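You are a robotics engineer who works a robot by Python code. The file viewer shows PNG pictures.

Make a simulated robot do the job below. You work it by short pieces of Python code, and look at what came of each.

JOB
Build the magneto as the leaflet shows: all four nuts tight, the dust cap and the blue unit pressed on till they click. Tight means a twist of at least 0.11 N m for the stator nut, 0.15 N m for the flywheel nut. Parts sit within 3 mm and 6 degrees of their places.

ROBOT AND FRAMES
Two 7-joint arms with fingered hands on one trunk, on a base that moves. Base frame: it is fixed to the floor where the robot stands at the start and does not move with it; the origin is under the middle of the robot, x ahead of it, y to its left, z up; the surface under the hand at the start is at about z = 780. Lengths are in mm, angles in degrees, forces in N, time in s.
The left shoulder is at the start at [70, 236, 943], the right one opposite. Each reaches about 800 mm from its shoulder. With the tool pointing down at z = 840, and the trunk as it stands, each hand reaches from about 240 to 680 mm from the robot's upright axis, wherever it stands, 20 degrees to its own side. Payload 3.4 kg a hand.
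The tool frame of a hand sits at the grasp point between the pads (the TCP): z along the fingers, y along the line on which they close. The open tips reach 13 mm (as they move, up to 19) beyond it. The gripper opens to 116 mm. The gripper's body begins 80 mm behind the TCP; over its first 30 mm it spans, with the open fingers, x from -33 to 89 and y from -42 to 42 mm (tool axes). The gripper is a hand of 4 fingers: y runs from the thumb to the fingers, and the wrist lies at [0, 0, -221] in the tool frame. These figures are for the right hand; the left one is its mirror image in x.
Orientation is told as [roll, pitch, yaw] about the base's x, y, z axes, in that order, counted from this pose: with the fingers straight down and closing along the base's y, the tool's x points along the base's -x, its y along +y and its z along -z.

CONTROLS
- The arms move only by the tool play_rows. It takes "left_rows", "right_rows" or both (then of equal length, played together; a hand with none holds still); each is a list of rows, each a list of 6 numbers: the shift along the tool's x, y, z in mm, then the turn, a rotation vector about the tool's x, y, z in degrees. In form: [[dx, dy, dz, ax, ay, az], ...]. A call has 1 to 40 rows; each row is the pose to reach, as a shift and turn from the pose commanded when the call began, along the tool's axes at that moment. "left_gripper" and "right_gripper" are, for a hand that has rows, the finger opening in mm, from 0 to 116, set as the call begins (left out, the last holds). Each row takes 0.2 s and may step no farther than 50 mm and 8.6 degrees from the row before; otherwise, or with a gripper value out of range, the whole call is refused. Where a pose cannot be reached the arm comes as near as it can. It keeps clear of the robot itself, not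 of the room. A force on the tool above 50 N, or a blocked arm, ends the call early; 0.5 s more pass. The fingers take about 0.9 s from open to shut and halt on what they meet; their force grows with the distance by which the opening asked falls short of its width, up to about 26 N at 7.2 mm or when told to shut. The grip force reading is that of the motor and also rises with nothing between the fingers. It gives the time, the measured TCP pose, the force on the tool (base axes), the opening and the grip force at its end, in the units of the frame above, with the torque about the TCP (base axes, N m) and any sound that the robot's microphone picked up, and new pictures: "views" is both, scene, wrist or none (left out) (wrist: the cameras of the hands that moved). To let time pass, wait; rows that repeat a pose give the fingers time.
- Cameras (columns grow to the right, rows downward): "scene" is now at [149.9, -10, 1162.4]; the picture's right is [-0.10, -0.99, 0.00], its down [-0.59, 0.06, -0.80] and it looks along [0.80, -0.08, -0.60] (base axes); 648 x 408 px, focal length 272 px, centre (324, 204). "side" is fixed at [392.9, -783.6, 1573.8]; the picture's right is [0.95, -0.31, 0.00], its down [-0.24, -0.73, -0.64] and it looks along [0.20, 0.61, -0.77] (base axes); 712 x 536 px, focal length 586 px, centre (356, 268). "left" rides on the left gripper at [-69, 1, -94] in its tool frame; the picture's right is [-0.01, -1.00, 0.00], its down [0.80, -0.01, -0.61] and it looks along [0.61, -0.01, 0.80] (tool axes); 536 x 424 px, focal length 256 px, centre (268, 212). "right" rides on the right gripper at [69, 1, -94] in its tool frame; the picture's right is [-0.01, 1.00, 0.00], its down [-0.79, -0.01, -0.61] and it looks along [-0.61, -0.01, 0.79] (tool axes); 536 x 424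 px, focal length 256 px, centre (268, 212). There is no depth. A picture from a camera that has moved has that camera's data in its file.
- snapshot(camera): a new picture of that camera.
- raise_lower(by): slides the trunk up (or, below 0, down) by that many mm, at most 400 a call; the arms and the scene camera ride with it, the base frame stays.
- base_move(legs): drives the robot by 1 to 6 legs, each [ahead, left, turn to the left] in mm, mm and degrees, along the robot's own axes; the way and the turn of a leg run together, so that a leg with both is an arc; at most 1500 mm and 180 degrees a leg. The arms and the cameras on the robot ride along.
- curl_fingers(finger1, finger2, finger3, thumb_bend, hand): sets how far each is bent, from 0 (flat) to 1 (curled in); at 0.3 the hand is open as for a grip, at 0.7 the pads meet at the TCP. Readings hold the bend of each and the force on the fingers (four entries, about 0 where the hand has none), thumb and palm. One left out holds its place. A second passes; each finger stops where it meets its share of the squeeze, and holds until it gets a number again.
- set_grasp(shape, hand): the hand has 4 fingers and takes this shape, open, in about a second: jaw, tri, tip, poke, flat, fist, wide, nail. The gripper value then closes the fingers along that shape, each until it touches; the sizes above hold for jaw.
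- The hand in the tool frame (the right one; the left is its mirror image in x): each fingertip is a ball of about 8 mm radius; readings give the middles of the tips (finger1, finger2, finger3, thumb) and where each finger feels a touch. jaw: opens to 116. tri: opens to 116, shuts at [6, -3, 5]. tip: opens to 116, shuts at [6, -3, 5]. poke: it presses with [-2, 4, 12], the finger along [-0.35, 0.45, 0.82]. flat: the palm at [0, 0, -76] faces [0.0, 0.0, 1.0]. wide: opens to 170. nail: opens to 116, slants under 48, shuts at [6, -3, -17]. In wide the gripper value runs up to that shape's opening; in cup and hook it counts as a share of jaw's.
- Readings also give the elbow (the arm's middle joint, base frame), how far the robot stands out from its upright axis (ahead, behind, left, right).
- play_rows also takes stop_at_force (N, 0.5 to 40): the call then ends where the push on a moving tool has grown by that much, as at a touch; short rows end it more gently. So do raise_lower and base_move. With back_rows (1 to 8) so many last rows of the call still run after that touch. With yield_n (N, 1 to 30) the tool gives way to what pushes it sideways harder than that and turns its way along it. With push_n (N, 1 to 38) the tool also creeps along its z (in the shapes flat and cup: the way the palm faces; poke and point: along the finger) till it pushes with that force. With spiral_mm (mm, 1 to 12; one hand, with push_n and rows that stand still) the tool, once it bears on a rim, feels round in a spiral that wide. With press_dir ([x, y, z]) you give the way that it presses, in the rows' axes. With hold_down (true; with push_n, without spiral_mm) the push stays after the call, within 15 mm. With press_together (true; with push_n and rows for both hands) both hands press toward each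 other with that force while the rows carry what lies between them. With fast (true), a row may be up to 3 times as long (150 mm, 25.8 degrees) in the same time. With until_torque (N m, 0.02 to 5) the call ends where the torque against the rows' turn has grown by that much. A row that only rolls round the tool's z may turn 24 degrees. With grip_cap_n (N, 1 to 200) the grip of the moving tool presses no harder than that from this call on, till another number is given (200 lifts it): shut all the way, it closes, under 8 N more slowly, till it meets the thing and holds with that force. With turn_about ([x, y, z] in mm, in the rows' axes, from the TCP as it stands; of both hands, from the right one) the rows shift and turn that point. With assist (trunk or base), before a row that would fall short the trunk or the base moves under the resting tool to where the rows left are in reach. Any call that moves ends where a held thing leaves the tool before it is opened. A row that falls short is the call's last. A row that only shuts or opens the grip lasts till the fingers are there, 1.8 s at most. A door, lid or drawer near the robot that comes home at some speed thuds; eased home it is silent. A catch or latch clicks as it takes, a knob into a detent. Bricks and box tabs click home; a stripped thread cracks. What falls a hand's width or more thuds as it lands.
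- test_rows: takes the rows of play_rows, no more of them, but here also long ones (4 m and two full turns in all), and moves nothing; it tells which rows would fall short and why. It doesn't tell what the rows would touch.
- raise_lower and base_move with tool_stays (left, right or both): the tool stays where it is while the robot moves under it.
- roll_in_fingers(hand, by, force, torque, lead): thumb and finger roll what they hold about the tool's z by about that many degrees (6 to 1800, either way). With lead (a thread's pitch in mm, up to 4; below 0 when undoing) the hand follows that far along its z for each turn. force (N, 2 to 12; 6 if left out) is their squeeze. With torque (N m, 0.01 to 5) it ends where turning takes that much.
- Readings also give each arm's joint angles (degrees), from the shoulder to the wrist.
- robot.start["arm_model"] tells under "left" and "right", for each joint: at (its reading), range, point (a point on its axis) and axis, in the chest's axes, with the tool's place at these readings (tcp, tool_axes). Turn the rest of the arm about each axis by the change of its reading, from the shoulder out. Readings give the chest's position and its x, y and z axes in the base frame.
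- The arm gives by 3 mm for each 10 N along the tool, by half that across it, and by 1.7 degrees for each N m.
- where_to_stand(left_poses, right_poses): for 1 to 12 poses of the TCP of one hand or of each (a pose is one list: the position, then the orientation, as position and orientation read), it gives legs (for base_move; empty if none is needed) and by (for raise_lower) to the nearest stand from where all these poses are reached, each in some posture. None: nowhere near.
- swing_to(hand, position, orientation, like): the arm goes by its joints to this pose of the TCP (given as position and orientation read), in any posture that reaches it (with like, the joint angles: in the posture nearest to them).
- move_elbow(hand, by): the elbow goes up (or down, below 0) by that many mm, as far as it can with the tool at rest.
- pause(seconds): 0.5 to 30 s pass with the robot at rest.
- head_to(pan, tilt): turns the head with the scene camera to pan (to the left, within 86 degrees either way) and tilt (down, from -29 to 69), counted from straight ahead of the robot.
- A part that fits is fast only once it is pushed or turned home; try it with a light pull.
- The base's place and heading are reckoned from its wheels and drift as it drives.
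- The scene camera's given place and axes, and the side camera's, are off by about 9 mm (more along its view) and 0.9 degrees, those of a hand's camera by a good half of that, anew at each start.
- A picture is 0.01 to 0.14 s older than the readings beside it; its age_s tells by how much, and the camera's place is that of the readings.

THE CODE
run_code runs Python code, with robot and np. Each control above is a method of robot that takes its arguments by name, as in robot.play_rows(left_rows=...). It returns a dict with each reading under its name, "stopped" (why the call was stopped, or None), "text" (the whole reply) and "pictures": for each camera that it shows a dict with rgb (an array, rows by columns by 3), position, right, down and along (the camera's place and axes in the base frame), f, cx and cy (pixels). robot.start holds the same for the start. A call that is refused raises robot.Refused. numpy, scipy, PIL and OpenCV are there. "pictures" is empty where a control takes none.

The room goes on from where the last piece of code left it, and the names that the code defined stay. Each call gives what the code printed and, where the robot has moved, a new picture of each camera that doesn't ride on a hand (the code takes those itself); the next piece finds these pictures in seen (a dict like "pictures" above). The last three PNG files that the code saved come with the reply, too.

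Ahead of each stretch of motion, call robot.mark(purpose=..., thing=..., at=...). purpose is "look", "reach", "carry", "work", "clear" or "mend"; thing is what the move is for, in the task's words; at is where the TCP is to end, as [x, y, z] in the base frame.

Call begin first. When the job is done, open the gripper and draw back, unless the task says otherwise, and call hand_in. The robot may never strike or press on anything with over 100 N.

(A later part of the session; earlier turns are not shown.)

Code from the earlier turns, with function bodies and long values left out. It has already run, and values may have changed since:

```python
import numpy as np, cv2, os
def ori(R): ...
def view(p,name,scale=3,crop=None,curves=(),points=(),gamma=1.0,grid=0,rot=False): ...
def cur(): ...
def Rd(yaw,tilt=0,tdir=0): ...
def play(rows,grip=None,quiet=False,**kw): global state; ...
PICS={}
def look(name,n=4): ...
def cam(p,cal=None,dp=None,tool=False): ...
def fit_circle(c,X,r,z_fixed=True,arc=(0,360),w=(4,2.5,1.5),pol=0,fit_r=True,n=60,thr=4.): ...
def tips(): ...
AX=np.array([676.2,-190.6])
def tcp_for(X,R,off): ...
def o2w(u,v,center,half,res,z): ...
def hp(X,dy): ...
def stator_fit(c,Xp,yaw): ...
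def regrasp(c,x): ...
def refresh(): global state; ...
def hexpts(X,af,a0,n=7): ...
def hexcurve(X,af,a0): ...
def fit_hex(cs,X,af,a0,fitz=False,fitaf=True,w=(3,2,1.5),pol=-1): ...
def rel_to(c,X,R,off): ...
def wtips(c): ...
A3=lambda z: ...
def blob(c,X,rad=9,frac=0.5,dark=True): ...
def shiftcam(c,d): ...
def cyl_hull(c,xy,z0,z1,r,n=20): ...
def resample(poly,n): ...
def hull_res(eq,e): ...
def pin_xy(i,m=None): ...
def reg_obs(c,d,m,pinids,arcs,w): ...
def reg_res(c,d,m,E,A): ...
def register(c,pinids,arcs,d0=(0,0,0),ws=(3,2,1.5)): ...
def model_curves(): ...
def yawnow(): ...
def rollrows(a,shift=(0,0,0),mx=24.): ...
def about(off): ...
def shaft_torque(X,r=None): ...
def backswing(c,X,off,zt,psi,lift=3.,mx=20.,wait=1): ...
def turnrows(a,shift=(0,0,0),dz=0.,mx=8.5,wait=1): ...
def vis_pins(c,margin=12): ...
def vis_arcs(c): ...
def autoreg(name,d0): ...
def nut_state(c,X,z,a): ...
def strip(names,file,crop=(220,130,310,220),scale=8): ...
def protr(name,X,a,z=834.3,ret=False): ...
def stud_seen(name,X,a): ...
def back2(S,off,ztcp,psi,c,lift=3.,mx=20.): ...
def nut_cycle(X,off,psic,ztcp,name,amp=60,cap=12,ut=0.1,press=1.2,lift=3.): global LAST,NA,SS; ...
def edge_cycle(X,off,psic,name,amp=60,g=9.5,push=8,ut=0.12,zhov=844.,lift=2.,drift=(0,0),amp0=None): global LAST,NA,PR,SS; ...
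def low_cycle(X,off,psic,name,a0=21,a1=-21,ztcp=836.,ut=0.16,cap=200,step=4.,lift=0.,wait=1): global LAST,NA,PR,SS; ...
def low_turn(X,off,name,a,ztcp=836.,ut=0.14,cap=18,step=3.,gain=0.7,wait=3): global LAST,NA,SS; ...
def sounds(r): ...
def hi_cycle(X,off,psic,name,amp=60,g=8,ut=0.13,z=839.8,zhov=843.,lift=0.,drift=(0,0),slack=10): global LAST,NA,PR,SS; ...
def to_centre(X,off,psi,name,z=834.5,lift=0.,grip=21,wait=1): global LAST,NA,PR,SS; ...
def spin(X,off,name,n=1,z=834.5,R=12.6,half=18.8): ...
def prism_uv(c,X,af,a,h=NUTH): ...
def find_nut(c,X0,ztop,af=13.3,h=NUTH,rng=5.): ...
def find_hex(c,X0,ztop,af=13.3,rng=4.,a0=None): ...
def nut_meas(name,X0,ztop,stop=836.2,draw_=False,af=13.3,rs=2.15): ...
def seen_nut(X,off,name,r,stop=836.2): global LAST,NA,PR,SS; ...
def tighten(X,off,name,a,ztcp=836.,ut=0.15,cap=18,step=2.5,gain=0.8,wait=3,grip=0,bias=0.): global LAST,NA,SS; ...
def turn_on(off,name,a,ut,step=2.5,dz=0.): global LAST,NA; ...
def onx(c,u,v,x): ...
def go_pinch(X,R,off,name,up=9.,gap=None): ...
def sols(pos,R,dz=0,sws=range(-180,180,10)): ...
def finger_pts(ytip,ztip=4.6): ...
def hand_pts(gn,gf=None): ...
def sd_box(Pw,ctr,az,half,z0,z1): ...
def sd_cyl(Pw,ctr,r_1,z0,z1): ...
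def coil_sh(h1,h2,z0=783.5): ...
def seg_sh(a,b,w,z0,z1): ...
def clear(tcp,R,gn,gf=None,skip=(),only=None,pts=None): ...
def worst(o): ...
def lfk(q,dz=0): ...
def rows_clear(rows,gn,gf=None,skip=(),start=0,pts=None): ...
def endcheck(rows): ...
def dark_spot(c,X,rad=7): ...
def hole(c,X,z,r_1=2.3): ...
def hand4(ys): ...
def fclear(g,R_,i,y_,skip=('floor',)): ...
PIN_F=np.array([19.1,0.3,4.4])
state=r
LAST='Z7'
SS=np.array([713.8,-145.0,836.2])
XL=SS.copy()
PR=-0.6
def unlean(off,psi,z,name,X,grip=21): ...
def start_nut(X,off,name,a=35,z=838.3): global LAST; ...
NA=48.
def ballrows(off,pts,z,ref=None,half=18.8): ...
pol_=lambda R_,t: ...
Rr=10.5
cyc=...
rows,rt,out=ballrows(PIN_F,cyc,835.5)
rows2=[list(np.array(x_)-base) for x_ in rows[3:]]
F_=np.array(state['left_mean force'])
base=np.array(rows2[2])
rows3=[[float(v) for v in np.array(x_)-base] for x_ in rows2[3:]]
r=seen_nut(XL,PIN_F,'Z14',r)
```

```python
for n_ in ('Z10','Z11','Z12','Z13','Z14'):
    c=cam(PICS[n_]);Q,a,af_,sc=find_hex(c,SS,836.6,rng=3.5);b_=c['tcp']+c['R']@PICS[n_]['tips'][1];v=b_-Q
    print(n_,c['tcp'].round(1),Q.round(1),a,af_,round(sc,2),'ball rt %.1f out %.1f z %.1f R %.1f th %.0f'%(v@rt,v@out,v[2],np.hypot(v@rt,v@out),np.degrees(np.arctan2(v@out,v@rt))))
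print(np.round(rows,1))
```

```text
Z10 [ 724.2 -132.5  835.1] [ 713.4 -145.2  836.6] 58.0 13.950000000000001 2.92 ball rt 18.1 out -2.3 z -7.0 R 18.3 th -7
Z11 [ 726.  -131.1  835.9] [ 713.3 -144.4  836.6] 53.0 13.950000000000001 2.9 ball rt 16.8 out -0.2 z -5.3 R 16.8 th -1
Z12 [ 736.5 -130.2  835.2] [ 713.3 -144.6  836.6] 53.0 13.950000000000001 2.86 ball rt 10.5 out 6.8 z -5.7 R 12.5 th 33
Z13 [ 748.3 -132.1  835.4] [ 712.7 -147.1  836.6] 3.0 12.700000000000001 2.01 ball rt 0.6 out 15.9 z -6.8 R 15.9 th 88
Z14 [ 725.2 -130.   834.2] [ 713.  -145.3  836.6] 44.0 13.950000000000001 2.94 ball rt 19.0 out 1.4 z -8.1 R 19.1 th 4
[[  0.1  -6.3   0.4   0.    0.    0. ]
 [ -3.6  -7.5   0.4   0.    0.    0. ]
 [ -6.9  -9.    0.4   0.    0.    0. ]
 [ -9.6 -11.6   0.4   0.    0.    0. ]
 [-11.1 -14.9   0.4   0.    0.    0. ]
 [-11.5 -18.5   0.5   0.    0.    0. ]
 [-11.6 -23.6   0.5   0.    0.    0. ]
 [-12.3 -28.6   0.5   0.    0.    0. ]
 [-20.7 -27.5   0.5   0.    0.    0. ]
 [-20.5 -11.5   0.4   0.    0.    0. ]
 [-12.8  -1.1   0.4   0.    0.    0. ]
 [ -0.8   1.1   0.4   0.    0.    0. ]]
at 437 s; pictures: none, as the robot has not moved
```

```python
def spin_cyc(Rr): return [pol_(Rr+1.5,-5),pol_(Rr,17),pol_(Rr,39),pol_(Rr,61),pol_(Rr,83),(-3,Rr),(-7.5,Rr+0.3),(-12,Rr+1.5),(-10,19.5),(6,19.5),(16.5,12),(18.8,0)]
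rows,rt,out=ballrows(PIN_F,spin_cyc(9.),835.5)
def rebase(rows,k): b=np.array(rows[k-1]);return [[float(v) for v in np.array(x_)-b] for x_ in rows[k:]]
def midread(n_):
    look(n_);F_=np.array(state['left_mean force']);c=cam(PICS[n_]);Q,a,af_,sc=find_hex(c,SS,836.6,rng=2.);v=c['tcp']+c['R']@tips()[1]-SS
    print('F rt %.1f out %.1f z %.1f'%(F_@rt,F_@out,F_[2]),state['left_finger forces'],state.get('left_touch'),'flats',a,'R %.1f th %.0f'%(np.hypot(v@rt,v@out),np.degrees(np.arctan2(v@out,v@rt))))
r=play(rows[:3]+[rows[2]]*2,quiet=True);midread('Z15')
rows2=rebase(rows,3)
r=play(rows2[:3]+[rows2[2]]*2,quiet=True);midread('Z16')
r=play(rebase(rows2,3),quiet=True);r=seen_nut(XL,PIN_F,'Z17',r)
strip(['Z14','Z15','Z16','Z17'],'w.png',scale=4,crop=(210,185,320,295))
```

```text
F rt 3.5 out 1.2 z -0.1 [0.0, 4.4, 0.0, 0.1, 0.0, 0.1] [None, [22.0, 17.8, 4.4], None, None] flats 44.0 R 12.6 th 40
F rt -1.5 out 1.8 z 1.0 [0.0, 5.0, 0.0, 0.0, 0.0, 0.1] [None, [23.4, 17.4, 0.2], None, None] flats 57.0 R 16.9 th 138
Z17 t 442.2 yaw 50.5 z 836.9 pinch-stud [0.  1.1] protr -0.20 flats 56.0 (was 44.0) af 14.0 sc 2.9 F [-0.2, 0.0, 0.1] [0.0, 0.1, 0.0, 0.0, 0.1, 0.0] None
at 442 s; pictures: scene, side, w.png
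```

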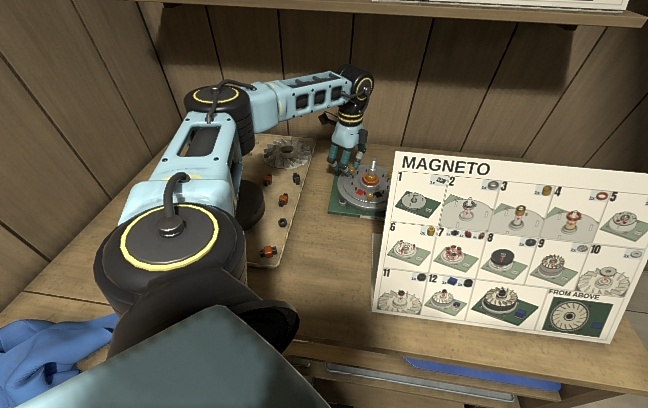

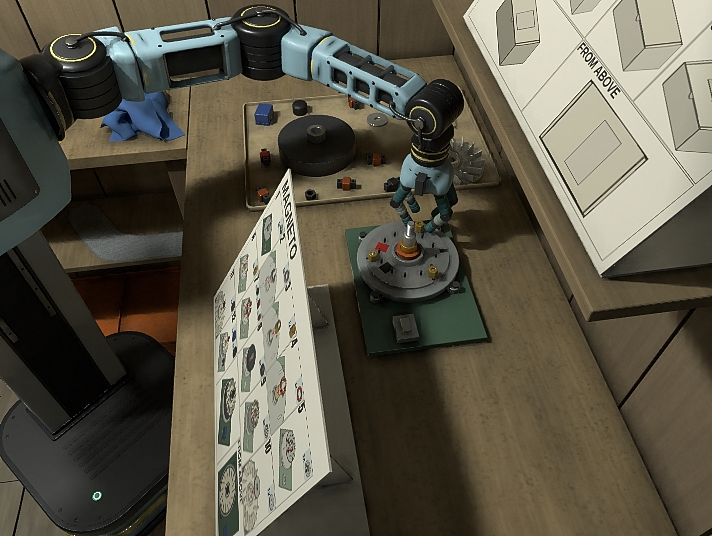

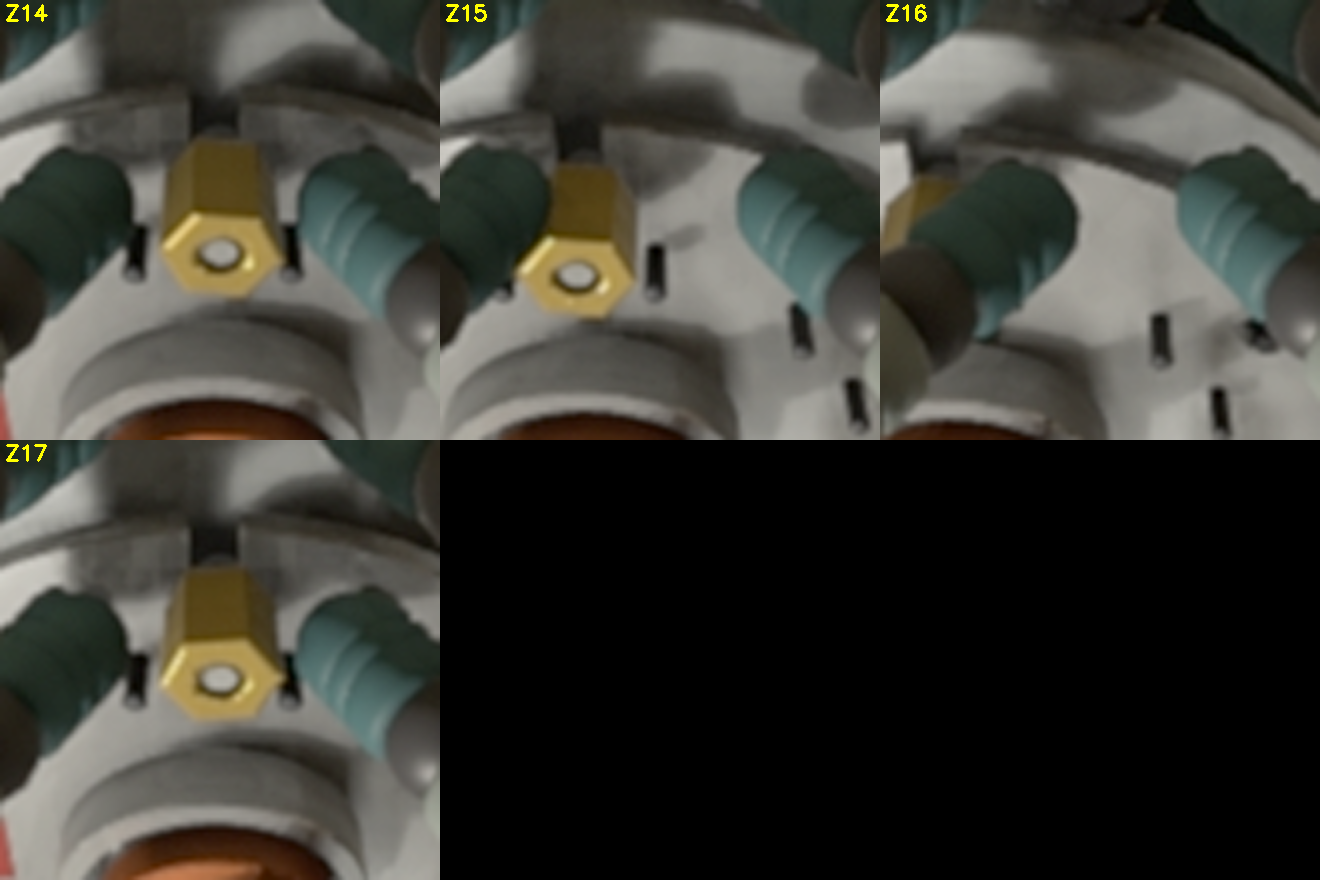

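```python
def cmd_off():
    w=robot.test_rows(left_rows=[[0.]*6]);ft=np.array(w['left fingertips at the last pose, as now bent (base frame)']);p0,Ra=cur()
    return (ft-np.array([p0+Ra@t for t in tips()])).mean(0)
print(cmd_off().round(1),cur()[0])
for psi in (110,80,20,-10):
    R_=Rd(psi);g=tcp_for([SS[0],SS[1],835.3],R_,PIN_F);print(psi,clear(g,R_,0,pts=hand4([19,19,19,19]),only=('shaft','pins','nF','nR')),len(sols(g,R_)))
```

```text
[ 0.   1.2 -0. ] [ 725.3 -130.1  837. ]
110 {'shaft': (7.3, 1), 'pins': (2.3, 1), 'nF': (52.7, 1), 'nR': (77.0, 1)} 28
80 {'shaft': (8.8, 1), 'pins': (2.0, 1), 'nF': (60.8, 1), 'nR': (88.9, 2)} 30
20 {'shaft': (8.8, 1), 'pins': (2.1, 2), 'nF': (88.4, 1), 'nR': (58.2, 2)} 32
-10 {'shaft': (7.0, 2), 'pins': (2.5, 2), 'nF': (76.3, 2), 'nR': (50.4, 2)} 32
at 442 s; pictures: scene, side
```

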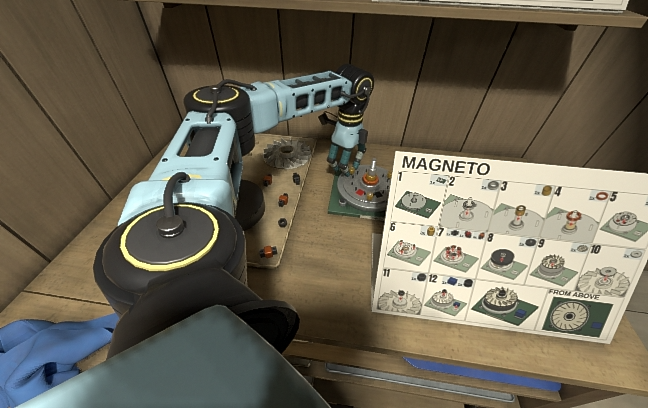

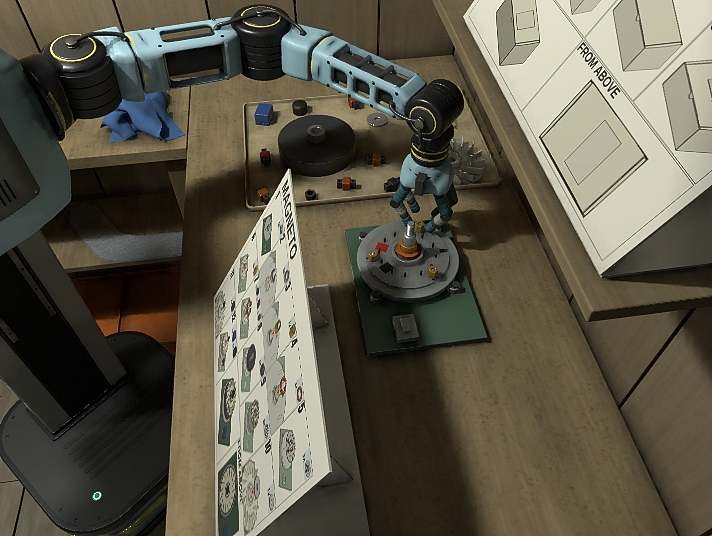

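```python
LOG=[]
def aim(off,Xw,z,k=0.):
    """tool-frame shift that puts the commanded pinch on Xw (xy) and the commanded TCP on z, less k of the present tracking error"""
    p0,Ra=cur();o=cmd_off();pw=p0+o*(1-k)+Ra@off
    return Ra.T@np.r_[(Xw-pw)[:2],z-(p0+o*(1-k))[2]],-o
def cycle(X,off,psic,name,amp=60,z=839.5,zhov=843.,press=0.8,cap=10,ut=0.16,slack=12,amp1=None,grip=0,step=8.5,lagmax=16,bias=0.):
    global NA,SS,LAST,PR
    e_=(psic+amp+90-NA+slack)%60-slack;psi=psic+amp-max(e_,-2)
    s_,e0=aim(off,SS,zhov);a=-((psi-yawnow()+180)%360-180);n=max(int(np.ceil(abs(a)/22.)),1)
    rows=([[0.]*6] if max(state['left_finger forces'])>1 else [])+[[*map(float,s_),0,0,float(0.04*a)]]+[[*map(float,s_),0,0,float(a*k/n)] for k in range(1,n+1)]
    exp_=NA;r=play(rows,grip=21,turn_about=about(off),fast=True,quiet=True)
    S0=SS.copy();seen_nut(X,off,name+'a',r,stop=X[2]);SS=0.5*(SS+S0)
    lag=(NA-exp_+30)%60-30
    if abs(lag)>lagmax and LOG and LOG[-1][0]==name[0]: print('nut lagged',lag);LOG.append(('',));return None
    out=np.r_[SS[:2]-AX[:2],0];out/=np.linalg.norm(out)
    s_,e1=aim(off,SS+bias*out,z,0.6);y0=yawnow();a=(y0-(psic-(amp if amp1 is None else amp1))+180)%360-180
    rows=turnrows(a,s_,0,wait=2,mx=step)
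    for k in range(2,len(rows)): rows[k][2]+=press*min(1,(k-1)/2)
    r=play(rows,grip=grip,grip_cap_n=cap,turn_about=about(off),until_torque=ut,quiet=True);sounds(r)
    look(name+'b',2);LAST=name+'b';c=cam(PICS[LAST]);NA=(NA-((y0-yawnow()+180)%360-180))%60;e2=-cmd_off();LOG.append((name[0],e0,e1,e2))
    i1,i2=(0,3) if off[0]<0 else (1,2);tq=shaft_torque(c['tcp']+c['R']@off)
    print('   turn t %.1f yaw %.1f z %.1f torque %.3f'%(state['clock'],yawnow(),cur()[0][2],tq),'err',e1.round(1),e2.round(1),'F',state['left_ft_force'],[state['left_finger forces'][i] for i in ((0,4) if off[0]<0 else (1,2))],tips()[[i1,i2]].tolist(),[t for t in state.get('left_touch',[]) if t],r['stopped'])
    return r
for k in range(3):
    r=cycle(XL,PIN_F,50.2,'L%d'%k)
    if r is None or r['stopped']: break
strip(['L%d%s'%(j,s_) for j in range(0,k+1) for s_ in 'ab' if 'L%d%s'%(j,s_) in PICS],'w.png',scale=5,crop=(220,190,310,280))
```

```text
L0a t 443.4 yaw 86.0 z 842.8 pinch-stud [-0.4 -1.3] protr -0.30 flats 54.0 (was 56.0) af 13.2 sc 2.6 F [-0.1, 0.5, 0.5] [0.1, 0.1, 0.0, 0.1, 0.0, 0.0] None
   turn t 446.6 yaw 7.6 z 837.1 torque 0.025 err [0.8 0.6 0.1] [ 2.6 -1.  -1.8] F [8.2, 0.3, -1.8] [8.4, 8.0] [[19.0, 12.3, 3.6], [19.1, -10.3, 4.2]] [[20.2, 7.9, 4.2], [21.5, -6.4, 4.3]] stopped in row 14 (left hand): the torque grew by the amount asked; the commanded pose is now the measured one
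at 447 s; pictures: scene, side, w.png
```

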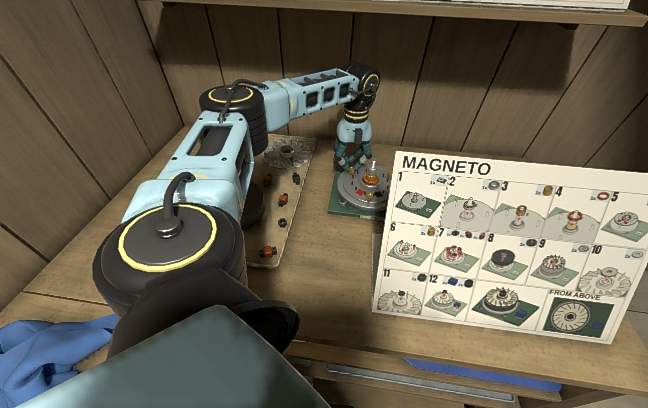

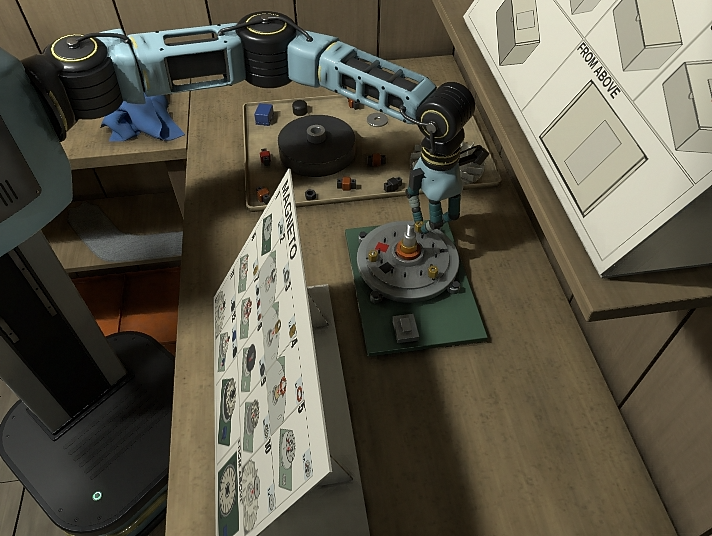

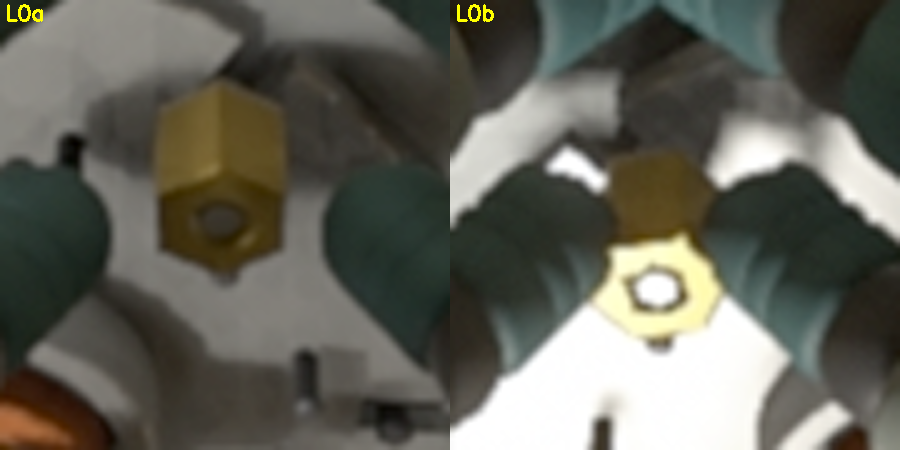

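```python
for n_ in ('Z8','Z9','Z10','L0a','L0b'):
    c=cam(PICS[n_]);pr,a,S,af_,sc=nut_meas(n_,XL,836.6);pw=c['tcp']+c['R']@PIN_F;print(n_,'yaw %.1f'%ori(c['R'])[2],np.round(ori(c['R'])[:2],1),'z %.1f'%c['tcp'][2],'pr %.1f flats %.0f'%(pr,a),S.round(1),'af',af_,'stud in tool',(c['R'].T@(S-pw)).round(1))
print(state['left_moment'],state['left_ft_force'],SS)
c=cam(PICS['L0b']);view(c,'w.png',scale=3,gamma=0.9,curves=model_curves())
```

```text
Z8 yaw 54.9 [-0.2  0.2] z 840.9 pr -0.4 flats 23 [ 712.6 -146.4  836.2] af 14.200000000000001 stud in tool [1.1 0.7 0.4]
Z9 yaw 19.6 [-0.2  0.1] z 835.7 pr -0.4 flats 0 [ 713.5 -145.1  836.2] af 13.950000000000001 stud in tool [ 0.7 -0.4 -4.8]
Z10 yaw 50.6 [-0.2  0.2] z 835.1 pr -0.4 flats 58 [ 713.4 -145.2  836.2] af 13.950000000000001 stud in tool [-2.4  0.  -5.5]
L0a yaw 85.9 [-0.2  0.1] z 842.8 pr -0.3 flats 54 [ 713.1 -145.4  836.2] af 13.200000000000001 stud in tool [-1.3 -0.3  2.2]
L0b yaw 7.6 [ 0.1 -0.2] z 837.6 pr -0.1 flats 18 [ 714.5 -145.1  836.2] af 12.950000000000001 stud in tool [ 3.8  0.8 -3.1]
[-0.04, -0.08, 0.03] [8.2, 0.3, -1.8] [ 713.1  -145.85  836.2 ]
at 447 s; pictures: w.png
```

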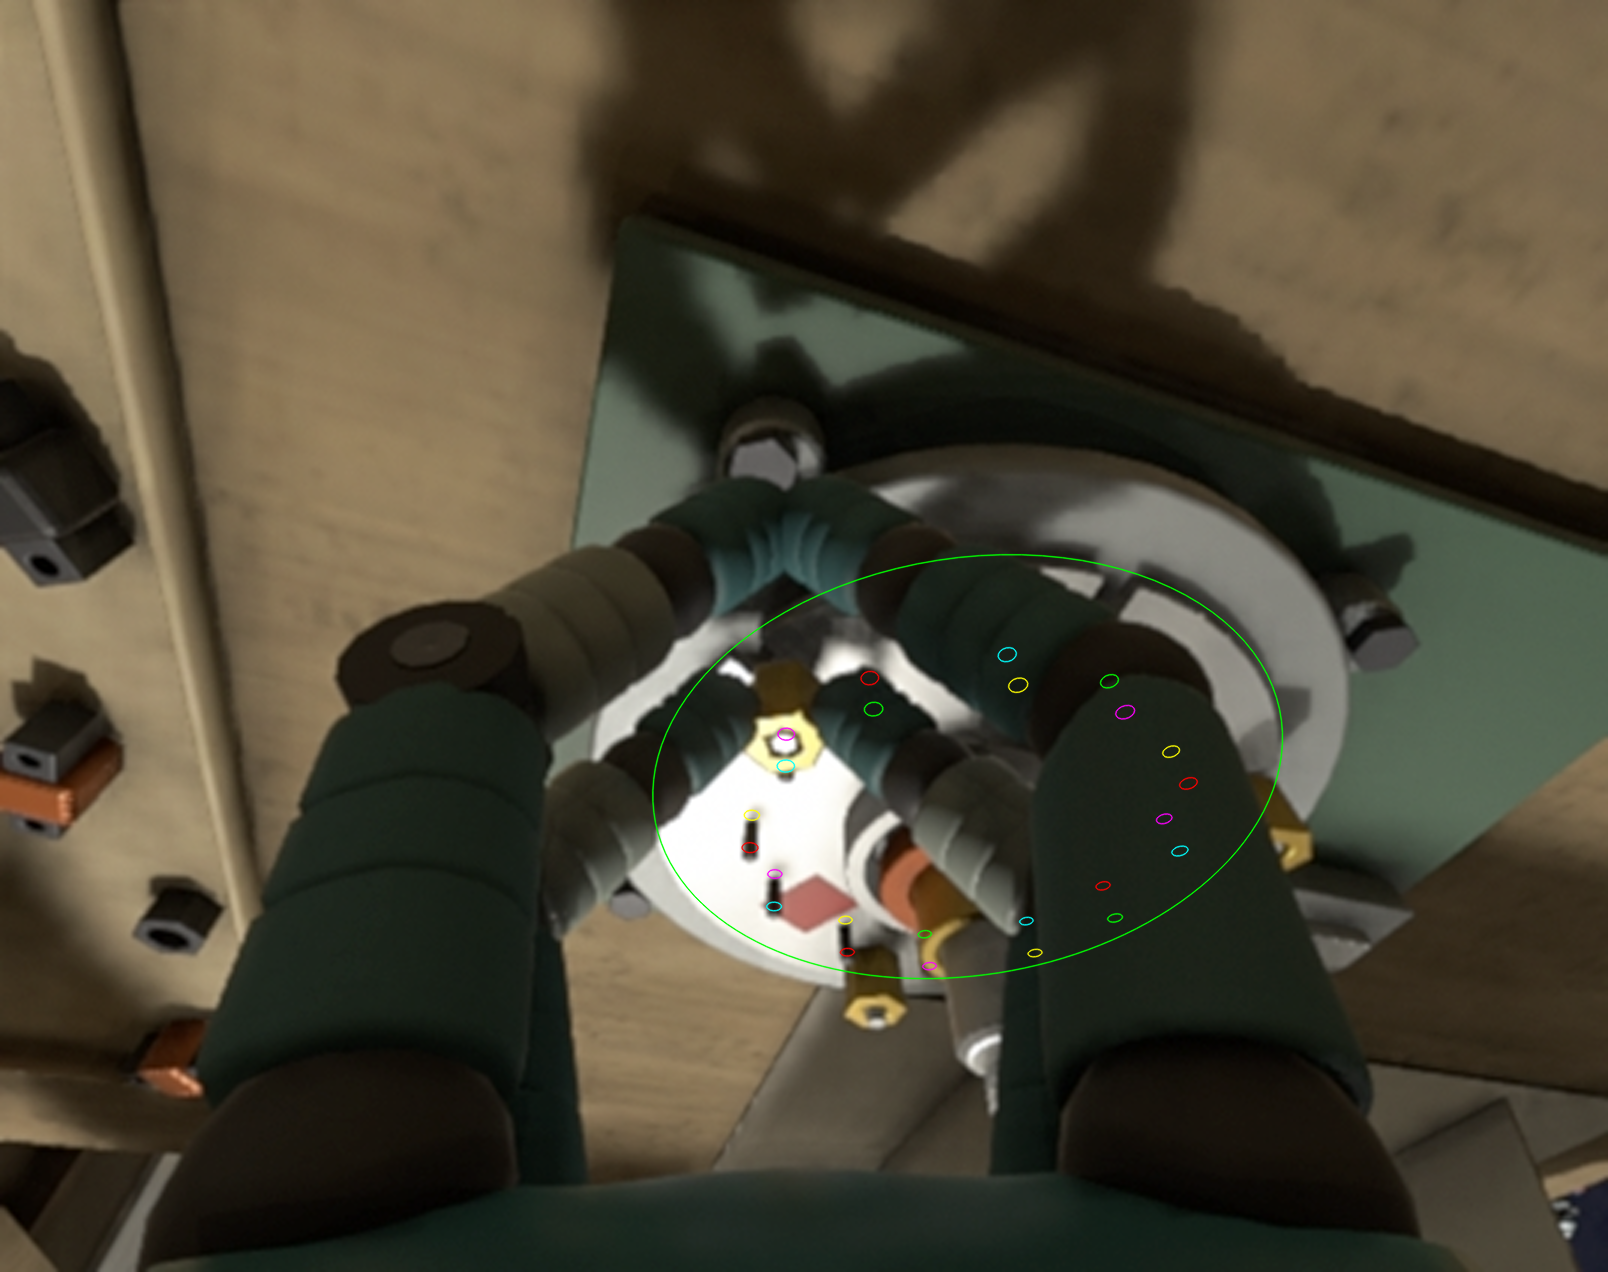

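```python
SS=np.array([713.3,-145.3,836.2]);NA=18.;PR=-0.1;LOG=[]
def cyc60(X,off,psic,name,**kw):
    k=dict(amp=48,amp1=20,z=836.6,zhov=841.5,press=0.,cap=16,slack=4,lagmax=22);k.update(kw);return cycle(X,off,psic,name,**k)
for k in range(1,4):
    r=cyc60(XL,PIN_F,50.2,'L%d'%k)
    if r is None or r['stopped']: break
strip(['L%d%s'%(j,s_) for j in range(1,k+1) for s_ in 'ab' if 'L%d%s'%(j,s_) in PICS],'w.png',scale=5,crop=(220,190,310,280))
```

```text
L1a t 449.5 yaw 48.6 z 842.9 pinch-stud [-0.1  0. ] protr 0.10 flats 16.0 (was 18.0) af 14.0 sc 2.9 F [-0.6, -0.3, 0.2] [0.1, 0.1, 0.0, 0.0, 0.0, 0.1] None
   turn t 451.0 yaw 30.1 z 834.0 torque 0.023 err [0.3 0.6 1.5] [-0.5  0.8 -1.7] F [0.8, 1.2, 0.0] [14.3, 14.8] [[19.2, 13.1, 4.3], [18.3, -13.0, 3.9]] [[18.6, 5.6, 4.6], [20.4, -7.2, 3.8]] None
L2a t 453.3 yaw 87.6 z 839.8 pinch-stud [-0.6 -0.9] protr -0.40 flats 5.0 (was 57.5) af 13.0 sc 2.6 F [0.2, 0.6, 0.3] [0.0, 0.6, 0.0, 0.0, 0.1, 0.1] None
   turn t 455.6 yaw 30.3 z 836.1 torque 0.026 err [ 0.  -1.4 -1.3] [ 0.8 -1.3 -2.2] F [0.4, -0.6, -3.1] [12.1, 12.7] [[18.7, 12.6, 3.3], [19.1, -12.1, 3.9]] [[19.3, 8.1, 3.0], [17.6, -7.3, 4.9]] None
L3a t 458.1 yaw 97.6 z 842.3 pinch-stud [0.5 1.7] protr 0.40 flats 51.0 (was 7.7) af 13.7 sc 2.4 F [-0.9, 0.4, 2.3] [0.1, 1.6, 0.0, 0.0, 0.0, 0.1] None
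   turn t 460.5 yaw 30.3 z 833.0 torque -0.002 err [0.5 1.4 2. ] [ 0.6  0.1 -2.1] F [2.0, 0.4, -2.0] [12.0, 12.5] [[18.5, 13.2, 2.6], [18.3, -10.6, 3.8]] [[17.7, 7.9, 3.1], [20.1, -6.5, 2.8]] None
at 461 s; pictures: scene, side, w.png
```

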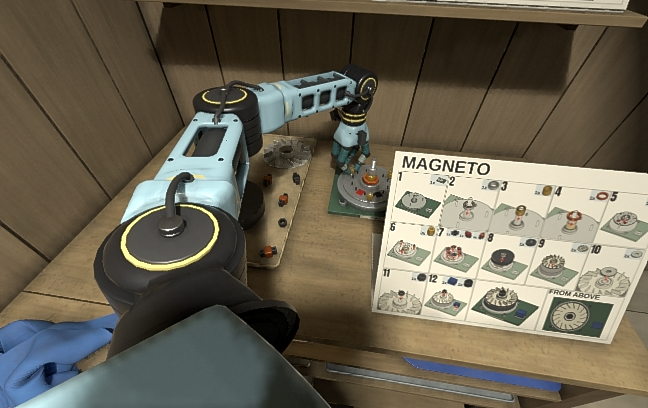

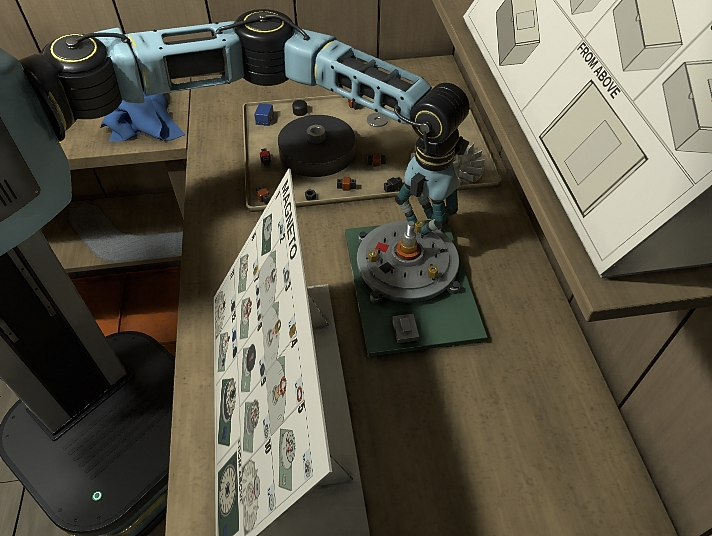

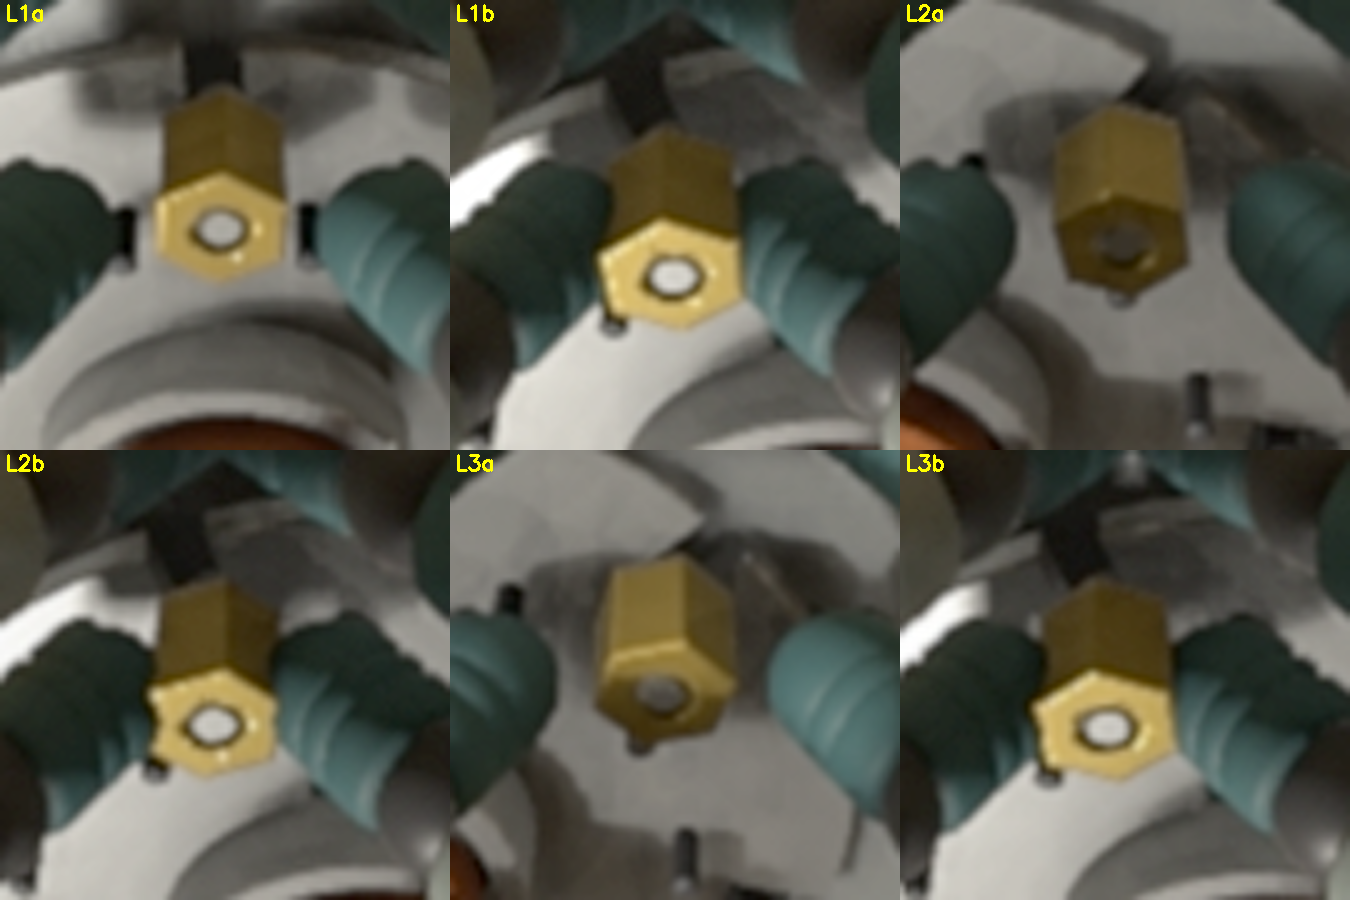

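```python
def fine(name,X,a0=None,stop=836.2):
    """hexagon and stud tip to sub-pixel; returns protrusion, flats, stud place"""
    c=cam(PICS[name]);Q,a,af_,sc=find_hex(c,X,stop-PR,rng=3.,a0=a0)
    x,res,n=fit_hex([c],Q,af_,a,w=(1.5,1.2),pol=0)
    if np.hypot(*(x[:2]-Q[:2]))<0.6: Q=np.r_[x[:2],Q[2]];a=x[4]%60
    S,rs,e,res=fit_circle(c,Q+[0,0,PR],2.1,w=(2.5,1.5,1.2),pol=-1,n=32)
    o=c['position'];vv=Q-o;t=((S[:2]-o[:2])@vv[:2])/(vv[:2]@vv[:2]);Qq=o+vv*t
    return S[2]-Qq[2],a,S,rs
for n_ in ('Z8','Z9','Z17','L0b','L1a','L1b','L2b','L3b'): print(n_,[np.round(v,2) for v in fine(n_,XL)])
def cycle(X,off,psic,name,amp=44,amp1=21,z=837.3,zhov=842.,cap=16,ut=0.16,step=8.5,lead0=0.,press=0.8):
    global NA,SS,LAST,PR
    psi=psic+amp-((psic+amp+90-NA+lead0+12)%60-12);psi=min(psi,psic+amp)
    s_,e0=aim(off,SS,zhov);a=-((psi-yawnow()+180)%360-180);n=max(int(np.ceil(abs(a)/22.)),1)
    rows=([[0.]*6] if max(state['left_finger forces'])>1 else [])+[[*map(float,s_),0,0,float(0.04*a)]]+[[*map(float,s_),0,0,float(a*k/n)] for k in range(1,n+1)]
    r=play(rows,grip=20,turn_about=about(off),fast=True,quiet=True);y0=yawnow();f0=state['left_ft_force']
    s_,e1=aim(off,SS,z,0.4);a=(y0-(psic-amp1)+180)%360-180
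    rows=turnrows(a,s_,0,wait=2,mx=step)
    for k in range(2,len(rows)): rows[k][2]+=press*(k-1)/(len(rows)-2)
    r=play(rows,grip=0,grip_cap_n=cap,turn_about=about(off),until_torque=ut,quiet=True);sounds(r)
    look(name,3);LAST=name;c=cam(PICS[LAST]);turn=(y0-yawnow()+180)%360-180;ex=(NA-turn)%60
    pr,a_,S,rs=fine(name,X);lag=(a_-ex+30)%60-30;NA=a_
    if abs(pr-PR)<1.0: PR=0.5*(PR+pr)+0.08
    tq=shaft_torque(c['tcp']+c['R']@off)
    print(name,'t %.0f yaw %.0f->%.0f z %.1f torque %.3f protr %.2f (r %.2f) lag %.0f lead %.0f'%(state['clock'],y0,yawnow(),cur()[0][2],tq,pr,rs,lag,(a_-yawnow()-90+30)%60-30),'stud',(c['R'].T@(S-c['tcp'])-off)[:2].round(1),'F',state['left_ft_force'],[state['left_finger forces'][i] for i in ((0,4) if off[0]<0 else (1,2))],r['stopped'])
    return r,tq,lag
PR=0.2;NA=fine('L3b',XL)[1]
for k in range(4,9):
    r,tq,lag=cycle(XL,PIN_F,50.2,'L%d'%k)
    if r['stopped'] or tq>0.075: break
strip(['L%d'%j for j in range(4,k+1)],'w.png',scale=5,crop=(220,190,310,280))
```

```text
Z8 [np.float64(-0.59), np.float64(23.08), array([ 712.57, -146.33,  836.2 ]), np.float64(1.97)]
Z9 [np.float64(-0.79), np.float64(58.57), array([ 713.52, -145.07,  836.2 ]), np.float64(2.05)]
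Z17 [np.float64(-0.37), np.float64(55.93), array([ 713.17, -146.31,  836.2 ]), np.float64(1.99)]
L0b [np.float64(-0.39), np.float64(19.16), array([ 714.51, -144.73,  836.2 ]), np.float64(2.09)]
L1a [np.float64(-0.04), np.float64(16.41), array([ 713.24, -145.05,  836.2 ]), np.float64(2.0)]
L1b [np.float64(-0.21), np.float64(7.41), array([ 713.61, -144.18,  836.2 ]), np.float64(2.0)]
L2b [np.float64(-0.18), np.float64(51.0), array([ 713.45, -144.98,  836.2 ]), np.float64(2.05)]
L3b [np.float64(-0.18), np.float64(9.65), array([ 714.6 , -144.69,  836.2 ]), np.float64(1.97)]
L4 t 465 yaw 94->29 z 836.1 torque -0.013 protr 0.60 (r 2.00) lag 3 lead 9 stud [-1.   1.3] F [-0.4, -3.7, 1.5] [11.7, 13.8] None
L5 t 470 yaw 94->29 z 837.5 torque 0.009 protr -0.08 (r 2.05) lag -13 lead -9 stud [-0.5  1. ] F [-1.9, -1.1, 0.6] [12.4, 12.6] None
L6 t 475 yaw 80->29 z 835.8 torque 0.017 protr 0.05 (r 2.02) lag 13 lead 13 stud [-1.1  1.5] F [-1.0, 1.1, -0.8] [15.0, 13.3] None
L7 t 480 yaw 94->30 z 837.5 torque 0.004 protr 0.81 (r 2.01) lag 3 lead 10 stud [-0.8  1.3] F [2.4, -3.2, 1.7] [12.0, 15.0] None
L8 t 485 yaw 94->30 z 838.0 torque 0.027 protr 1.17 (r 2.01) lag -0 lead 6 stud [-0.9 -0.1] F [-1.7, 2.4, 4.1] [17.8, 14.7] None
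at 485 s; pictures: scene, side, w.png
```

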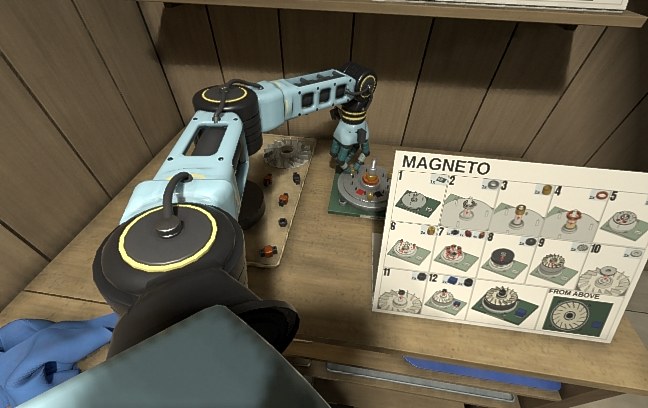

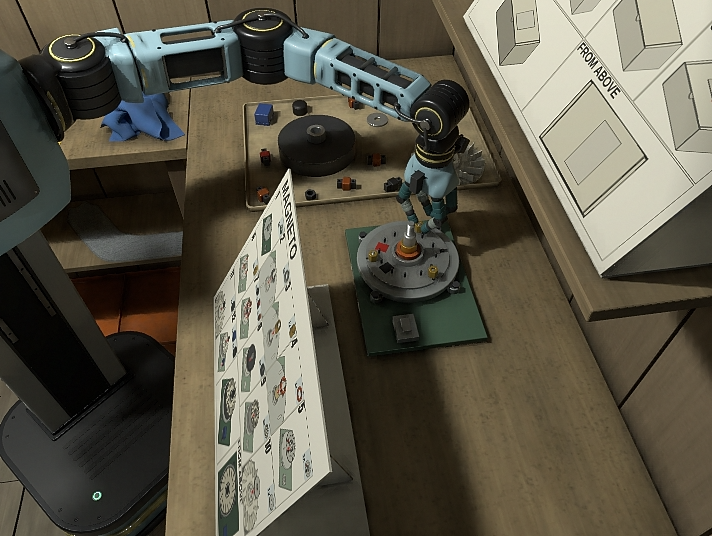

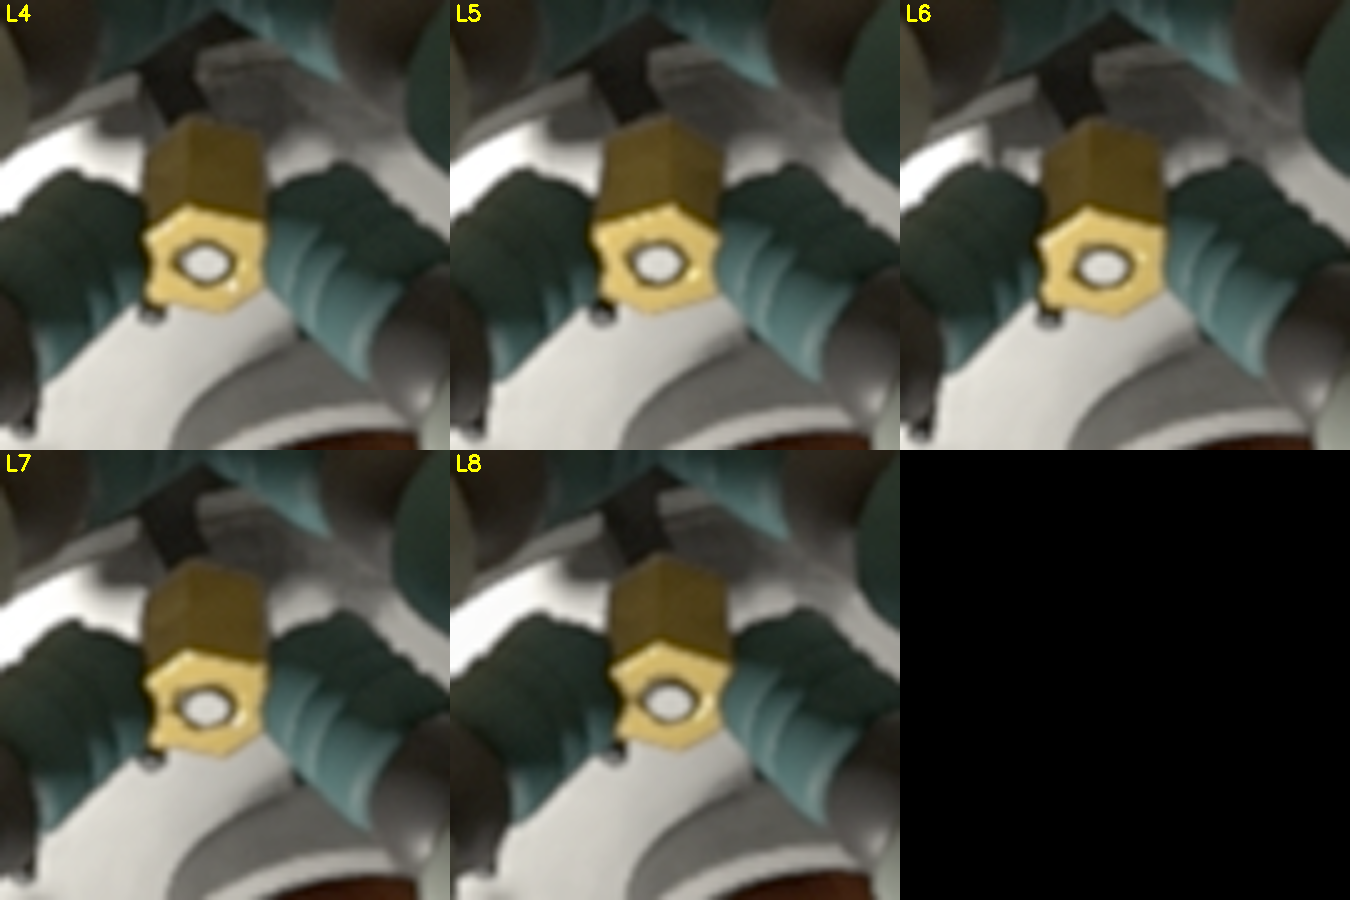

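```python
PR=0.9
for k in range(9,17):
    r,tq,lag=cycle(XL,PIN_F,50.2,'L%d'%k,z=837.0 if k<13 else 836.6)
    if r['stopped'] or tq>0.075: break
strip(['L%d'%j for j in range(9,k+1)],'w.png',scale=4,crop=(220,190,310,280))
```

```text
L9 t 490 yaw 94->29 z 836.0 torque 0.011 protr 1.06 (r 2.00) lag 6 lead 8 stud [0.3 0.3] F [3.3, -1.5, -0.9] [11.0, 13.9] None
L10 t 495 yaw 94->40 z 838.3 torque 0.065 protr 3.10 (r 2.20) lag 28 lead -29 stud [-4.9  2.6] F [-2.1, -3.4, 2.0] [11.7, 23.7] stopped in row 10 (left hand): the torque grew by the amount asked; the commanded pose is now the measured one
at 495 s; pictures: scene, side, w.png
```

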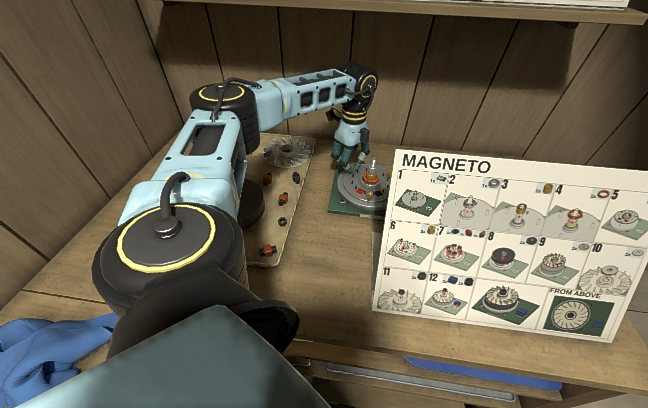

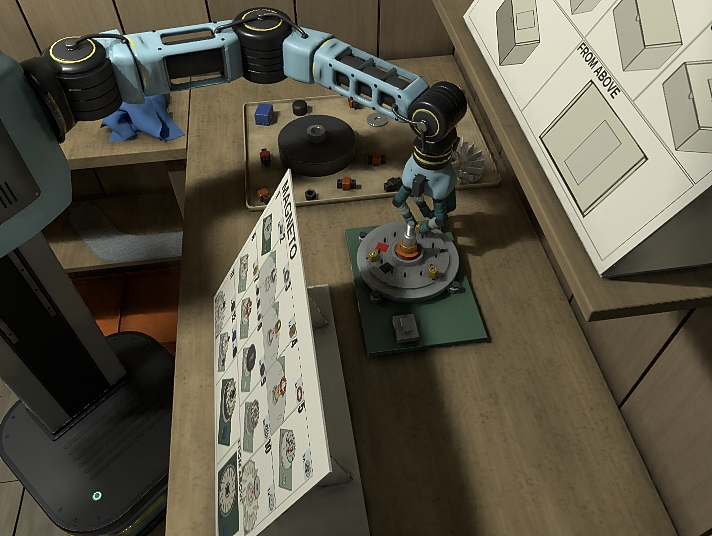

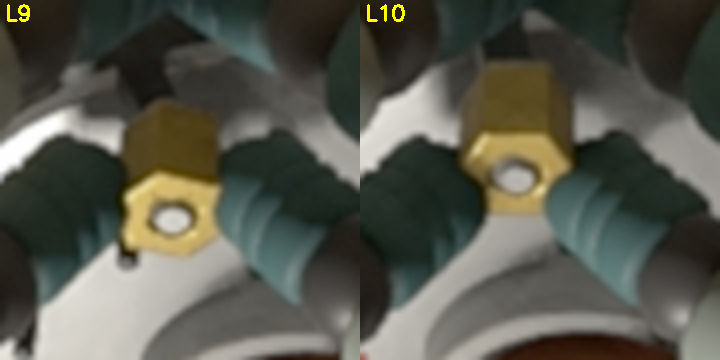

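```python
PR=1.2;NA=fine('L10',XL)[1];print(NA)
for k in range(11,17):
    r,tq,lag=cycle(XL,PIN_F,50.2,'L%d'%k,z=837.2,amp=38,amp1=24,cap=14,press=0.4)
    if r['stopped'] or tq>0.075: break
strip(['L%d'%j for j in range(11,k+1)],'w.png',scale=4,crop=(220,190,310,280))
```

```text
41.43
L11 t 500 yaw 71->26 z 836.5 torque 0.094 protr 0.69 (r 1.99) lag 8 lead 8 stud [-1.3  0.8] F [0.0, 1.4, 3.2] [14.9, 20.4] None
at 500 s; pictures: scene, side, w.png
```

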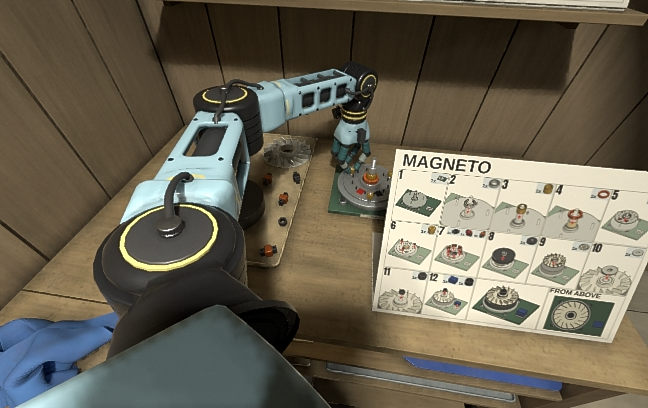

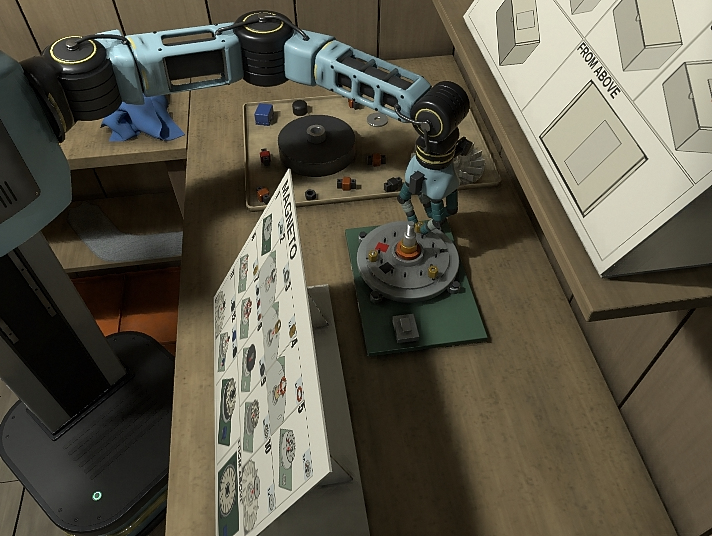

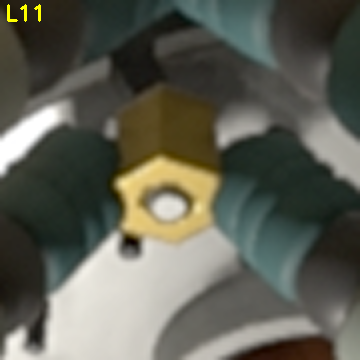

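```python
print(state.get('left_touch'))
def run_strokes(X,off,psic,pre,k0,n,**kw):
    for k in range(k0,k0+n):
        r,tq,lag=cycle(X,off,psic,'%s%d'%(pre,k),**kw)
        ff=[state['left_finger forces'][i] for i in ((0,4) if off[0]<0 else (1,2))]
        if r['stopped'] or tq>0.075: break
    strip(['%s%d'%(pre,j) for j in range(k0,k+1)],'w.png',scale=4,crop=(220,190,310,280) if off[0]>0 else (220,130,310,220))
    return k
k=run_strokes(XL,PIN_F,50.2,'L',12,6,z=837.2,amp=41,amp1=21,cap=14,press=0.4)
```

```text
[None, [17.9, 7.5, 5.3], [20.6, -8.8, 6.4], None]
L12 t 505 yaw 91->29 z 835.9 torque 0.029 protr 0.83 (r 1.96) lag 11 lead 14 stud [-0.1  0.5] F [1.5, 0.7, 0.0] [11.4, 12.5] None
L13 t 508 yaw 43->29 z 836.7 torque 0.043 protr 0.84 (r 1.98) lag 9 lead 9 stud [-0.3  0.1] F [0.4, 0.4, -0.8] [11.1, 10.3] None
L14 t 513 yaw 91->29 z 837.0 torque 0.041 protr 0.93 (r 2.01) lag -17 lead -10 stud [-0.3  0.7] F [1.6, -2.6, 0.3] [10.3, 13.2] None
L15 t 518 yaw 80->30 z 835.9 torque -0.035 protr 0.84 (r 1.95) lag -13 lead -13 stud [-0.7  1.1] F [-1.0, -0.3, -2.2] [10.5, 10.6] None
L16 t 522 yaw 76->29 z 836.4 torque 0.028 protr 1.03 (r 1.96) lag 12 lead 12 stud [0.2 0.6] F [-1.0, 0.5, 0.3] [13.1, 12.0] None
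L17 t 527 yaw 91->29 z 837.5 torque -0.005 protr 1.04 (r 1.98) lag -18 lead -8 stud [0.4 1.2] F [-0.2, -2.2, -0.9] [9.7, 11.6] None
at 527 s; pictures: scene, side, w.png
```

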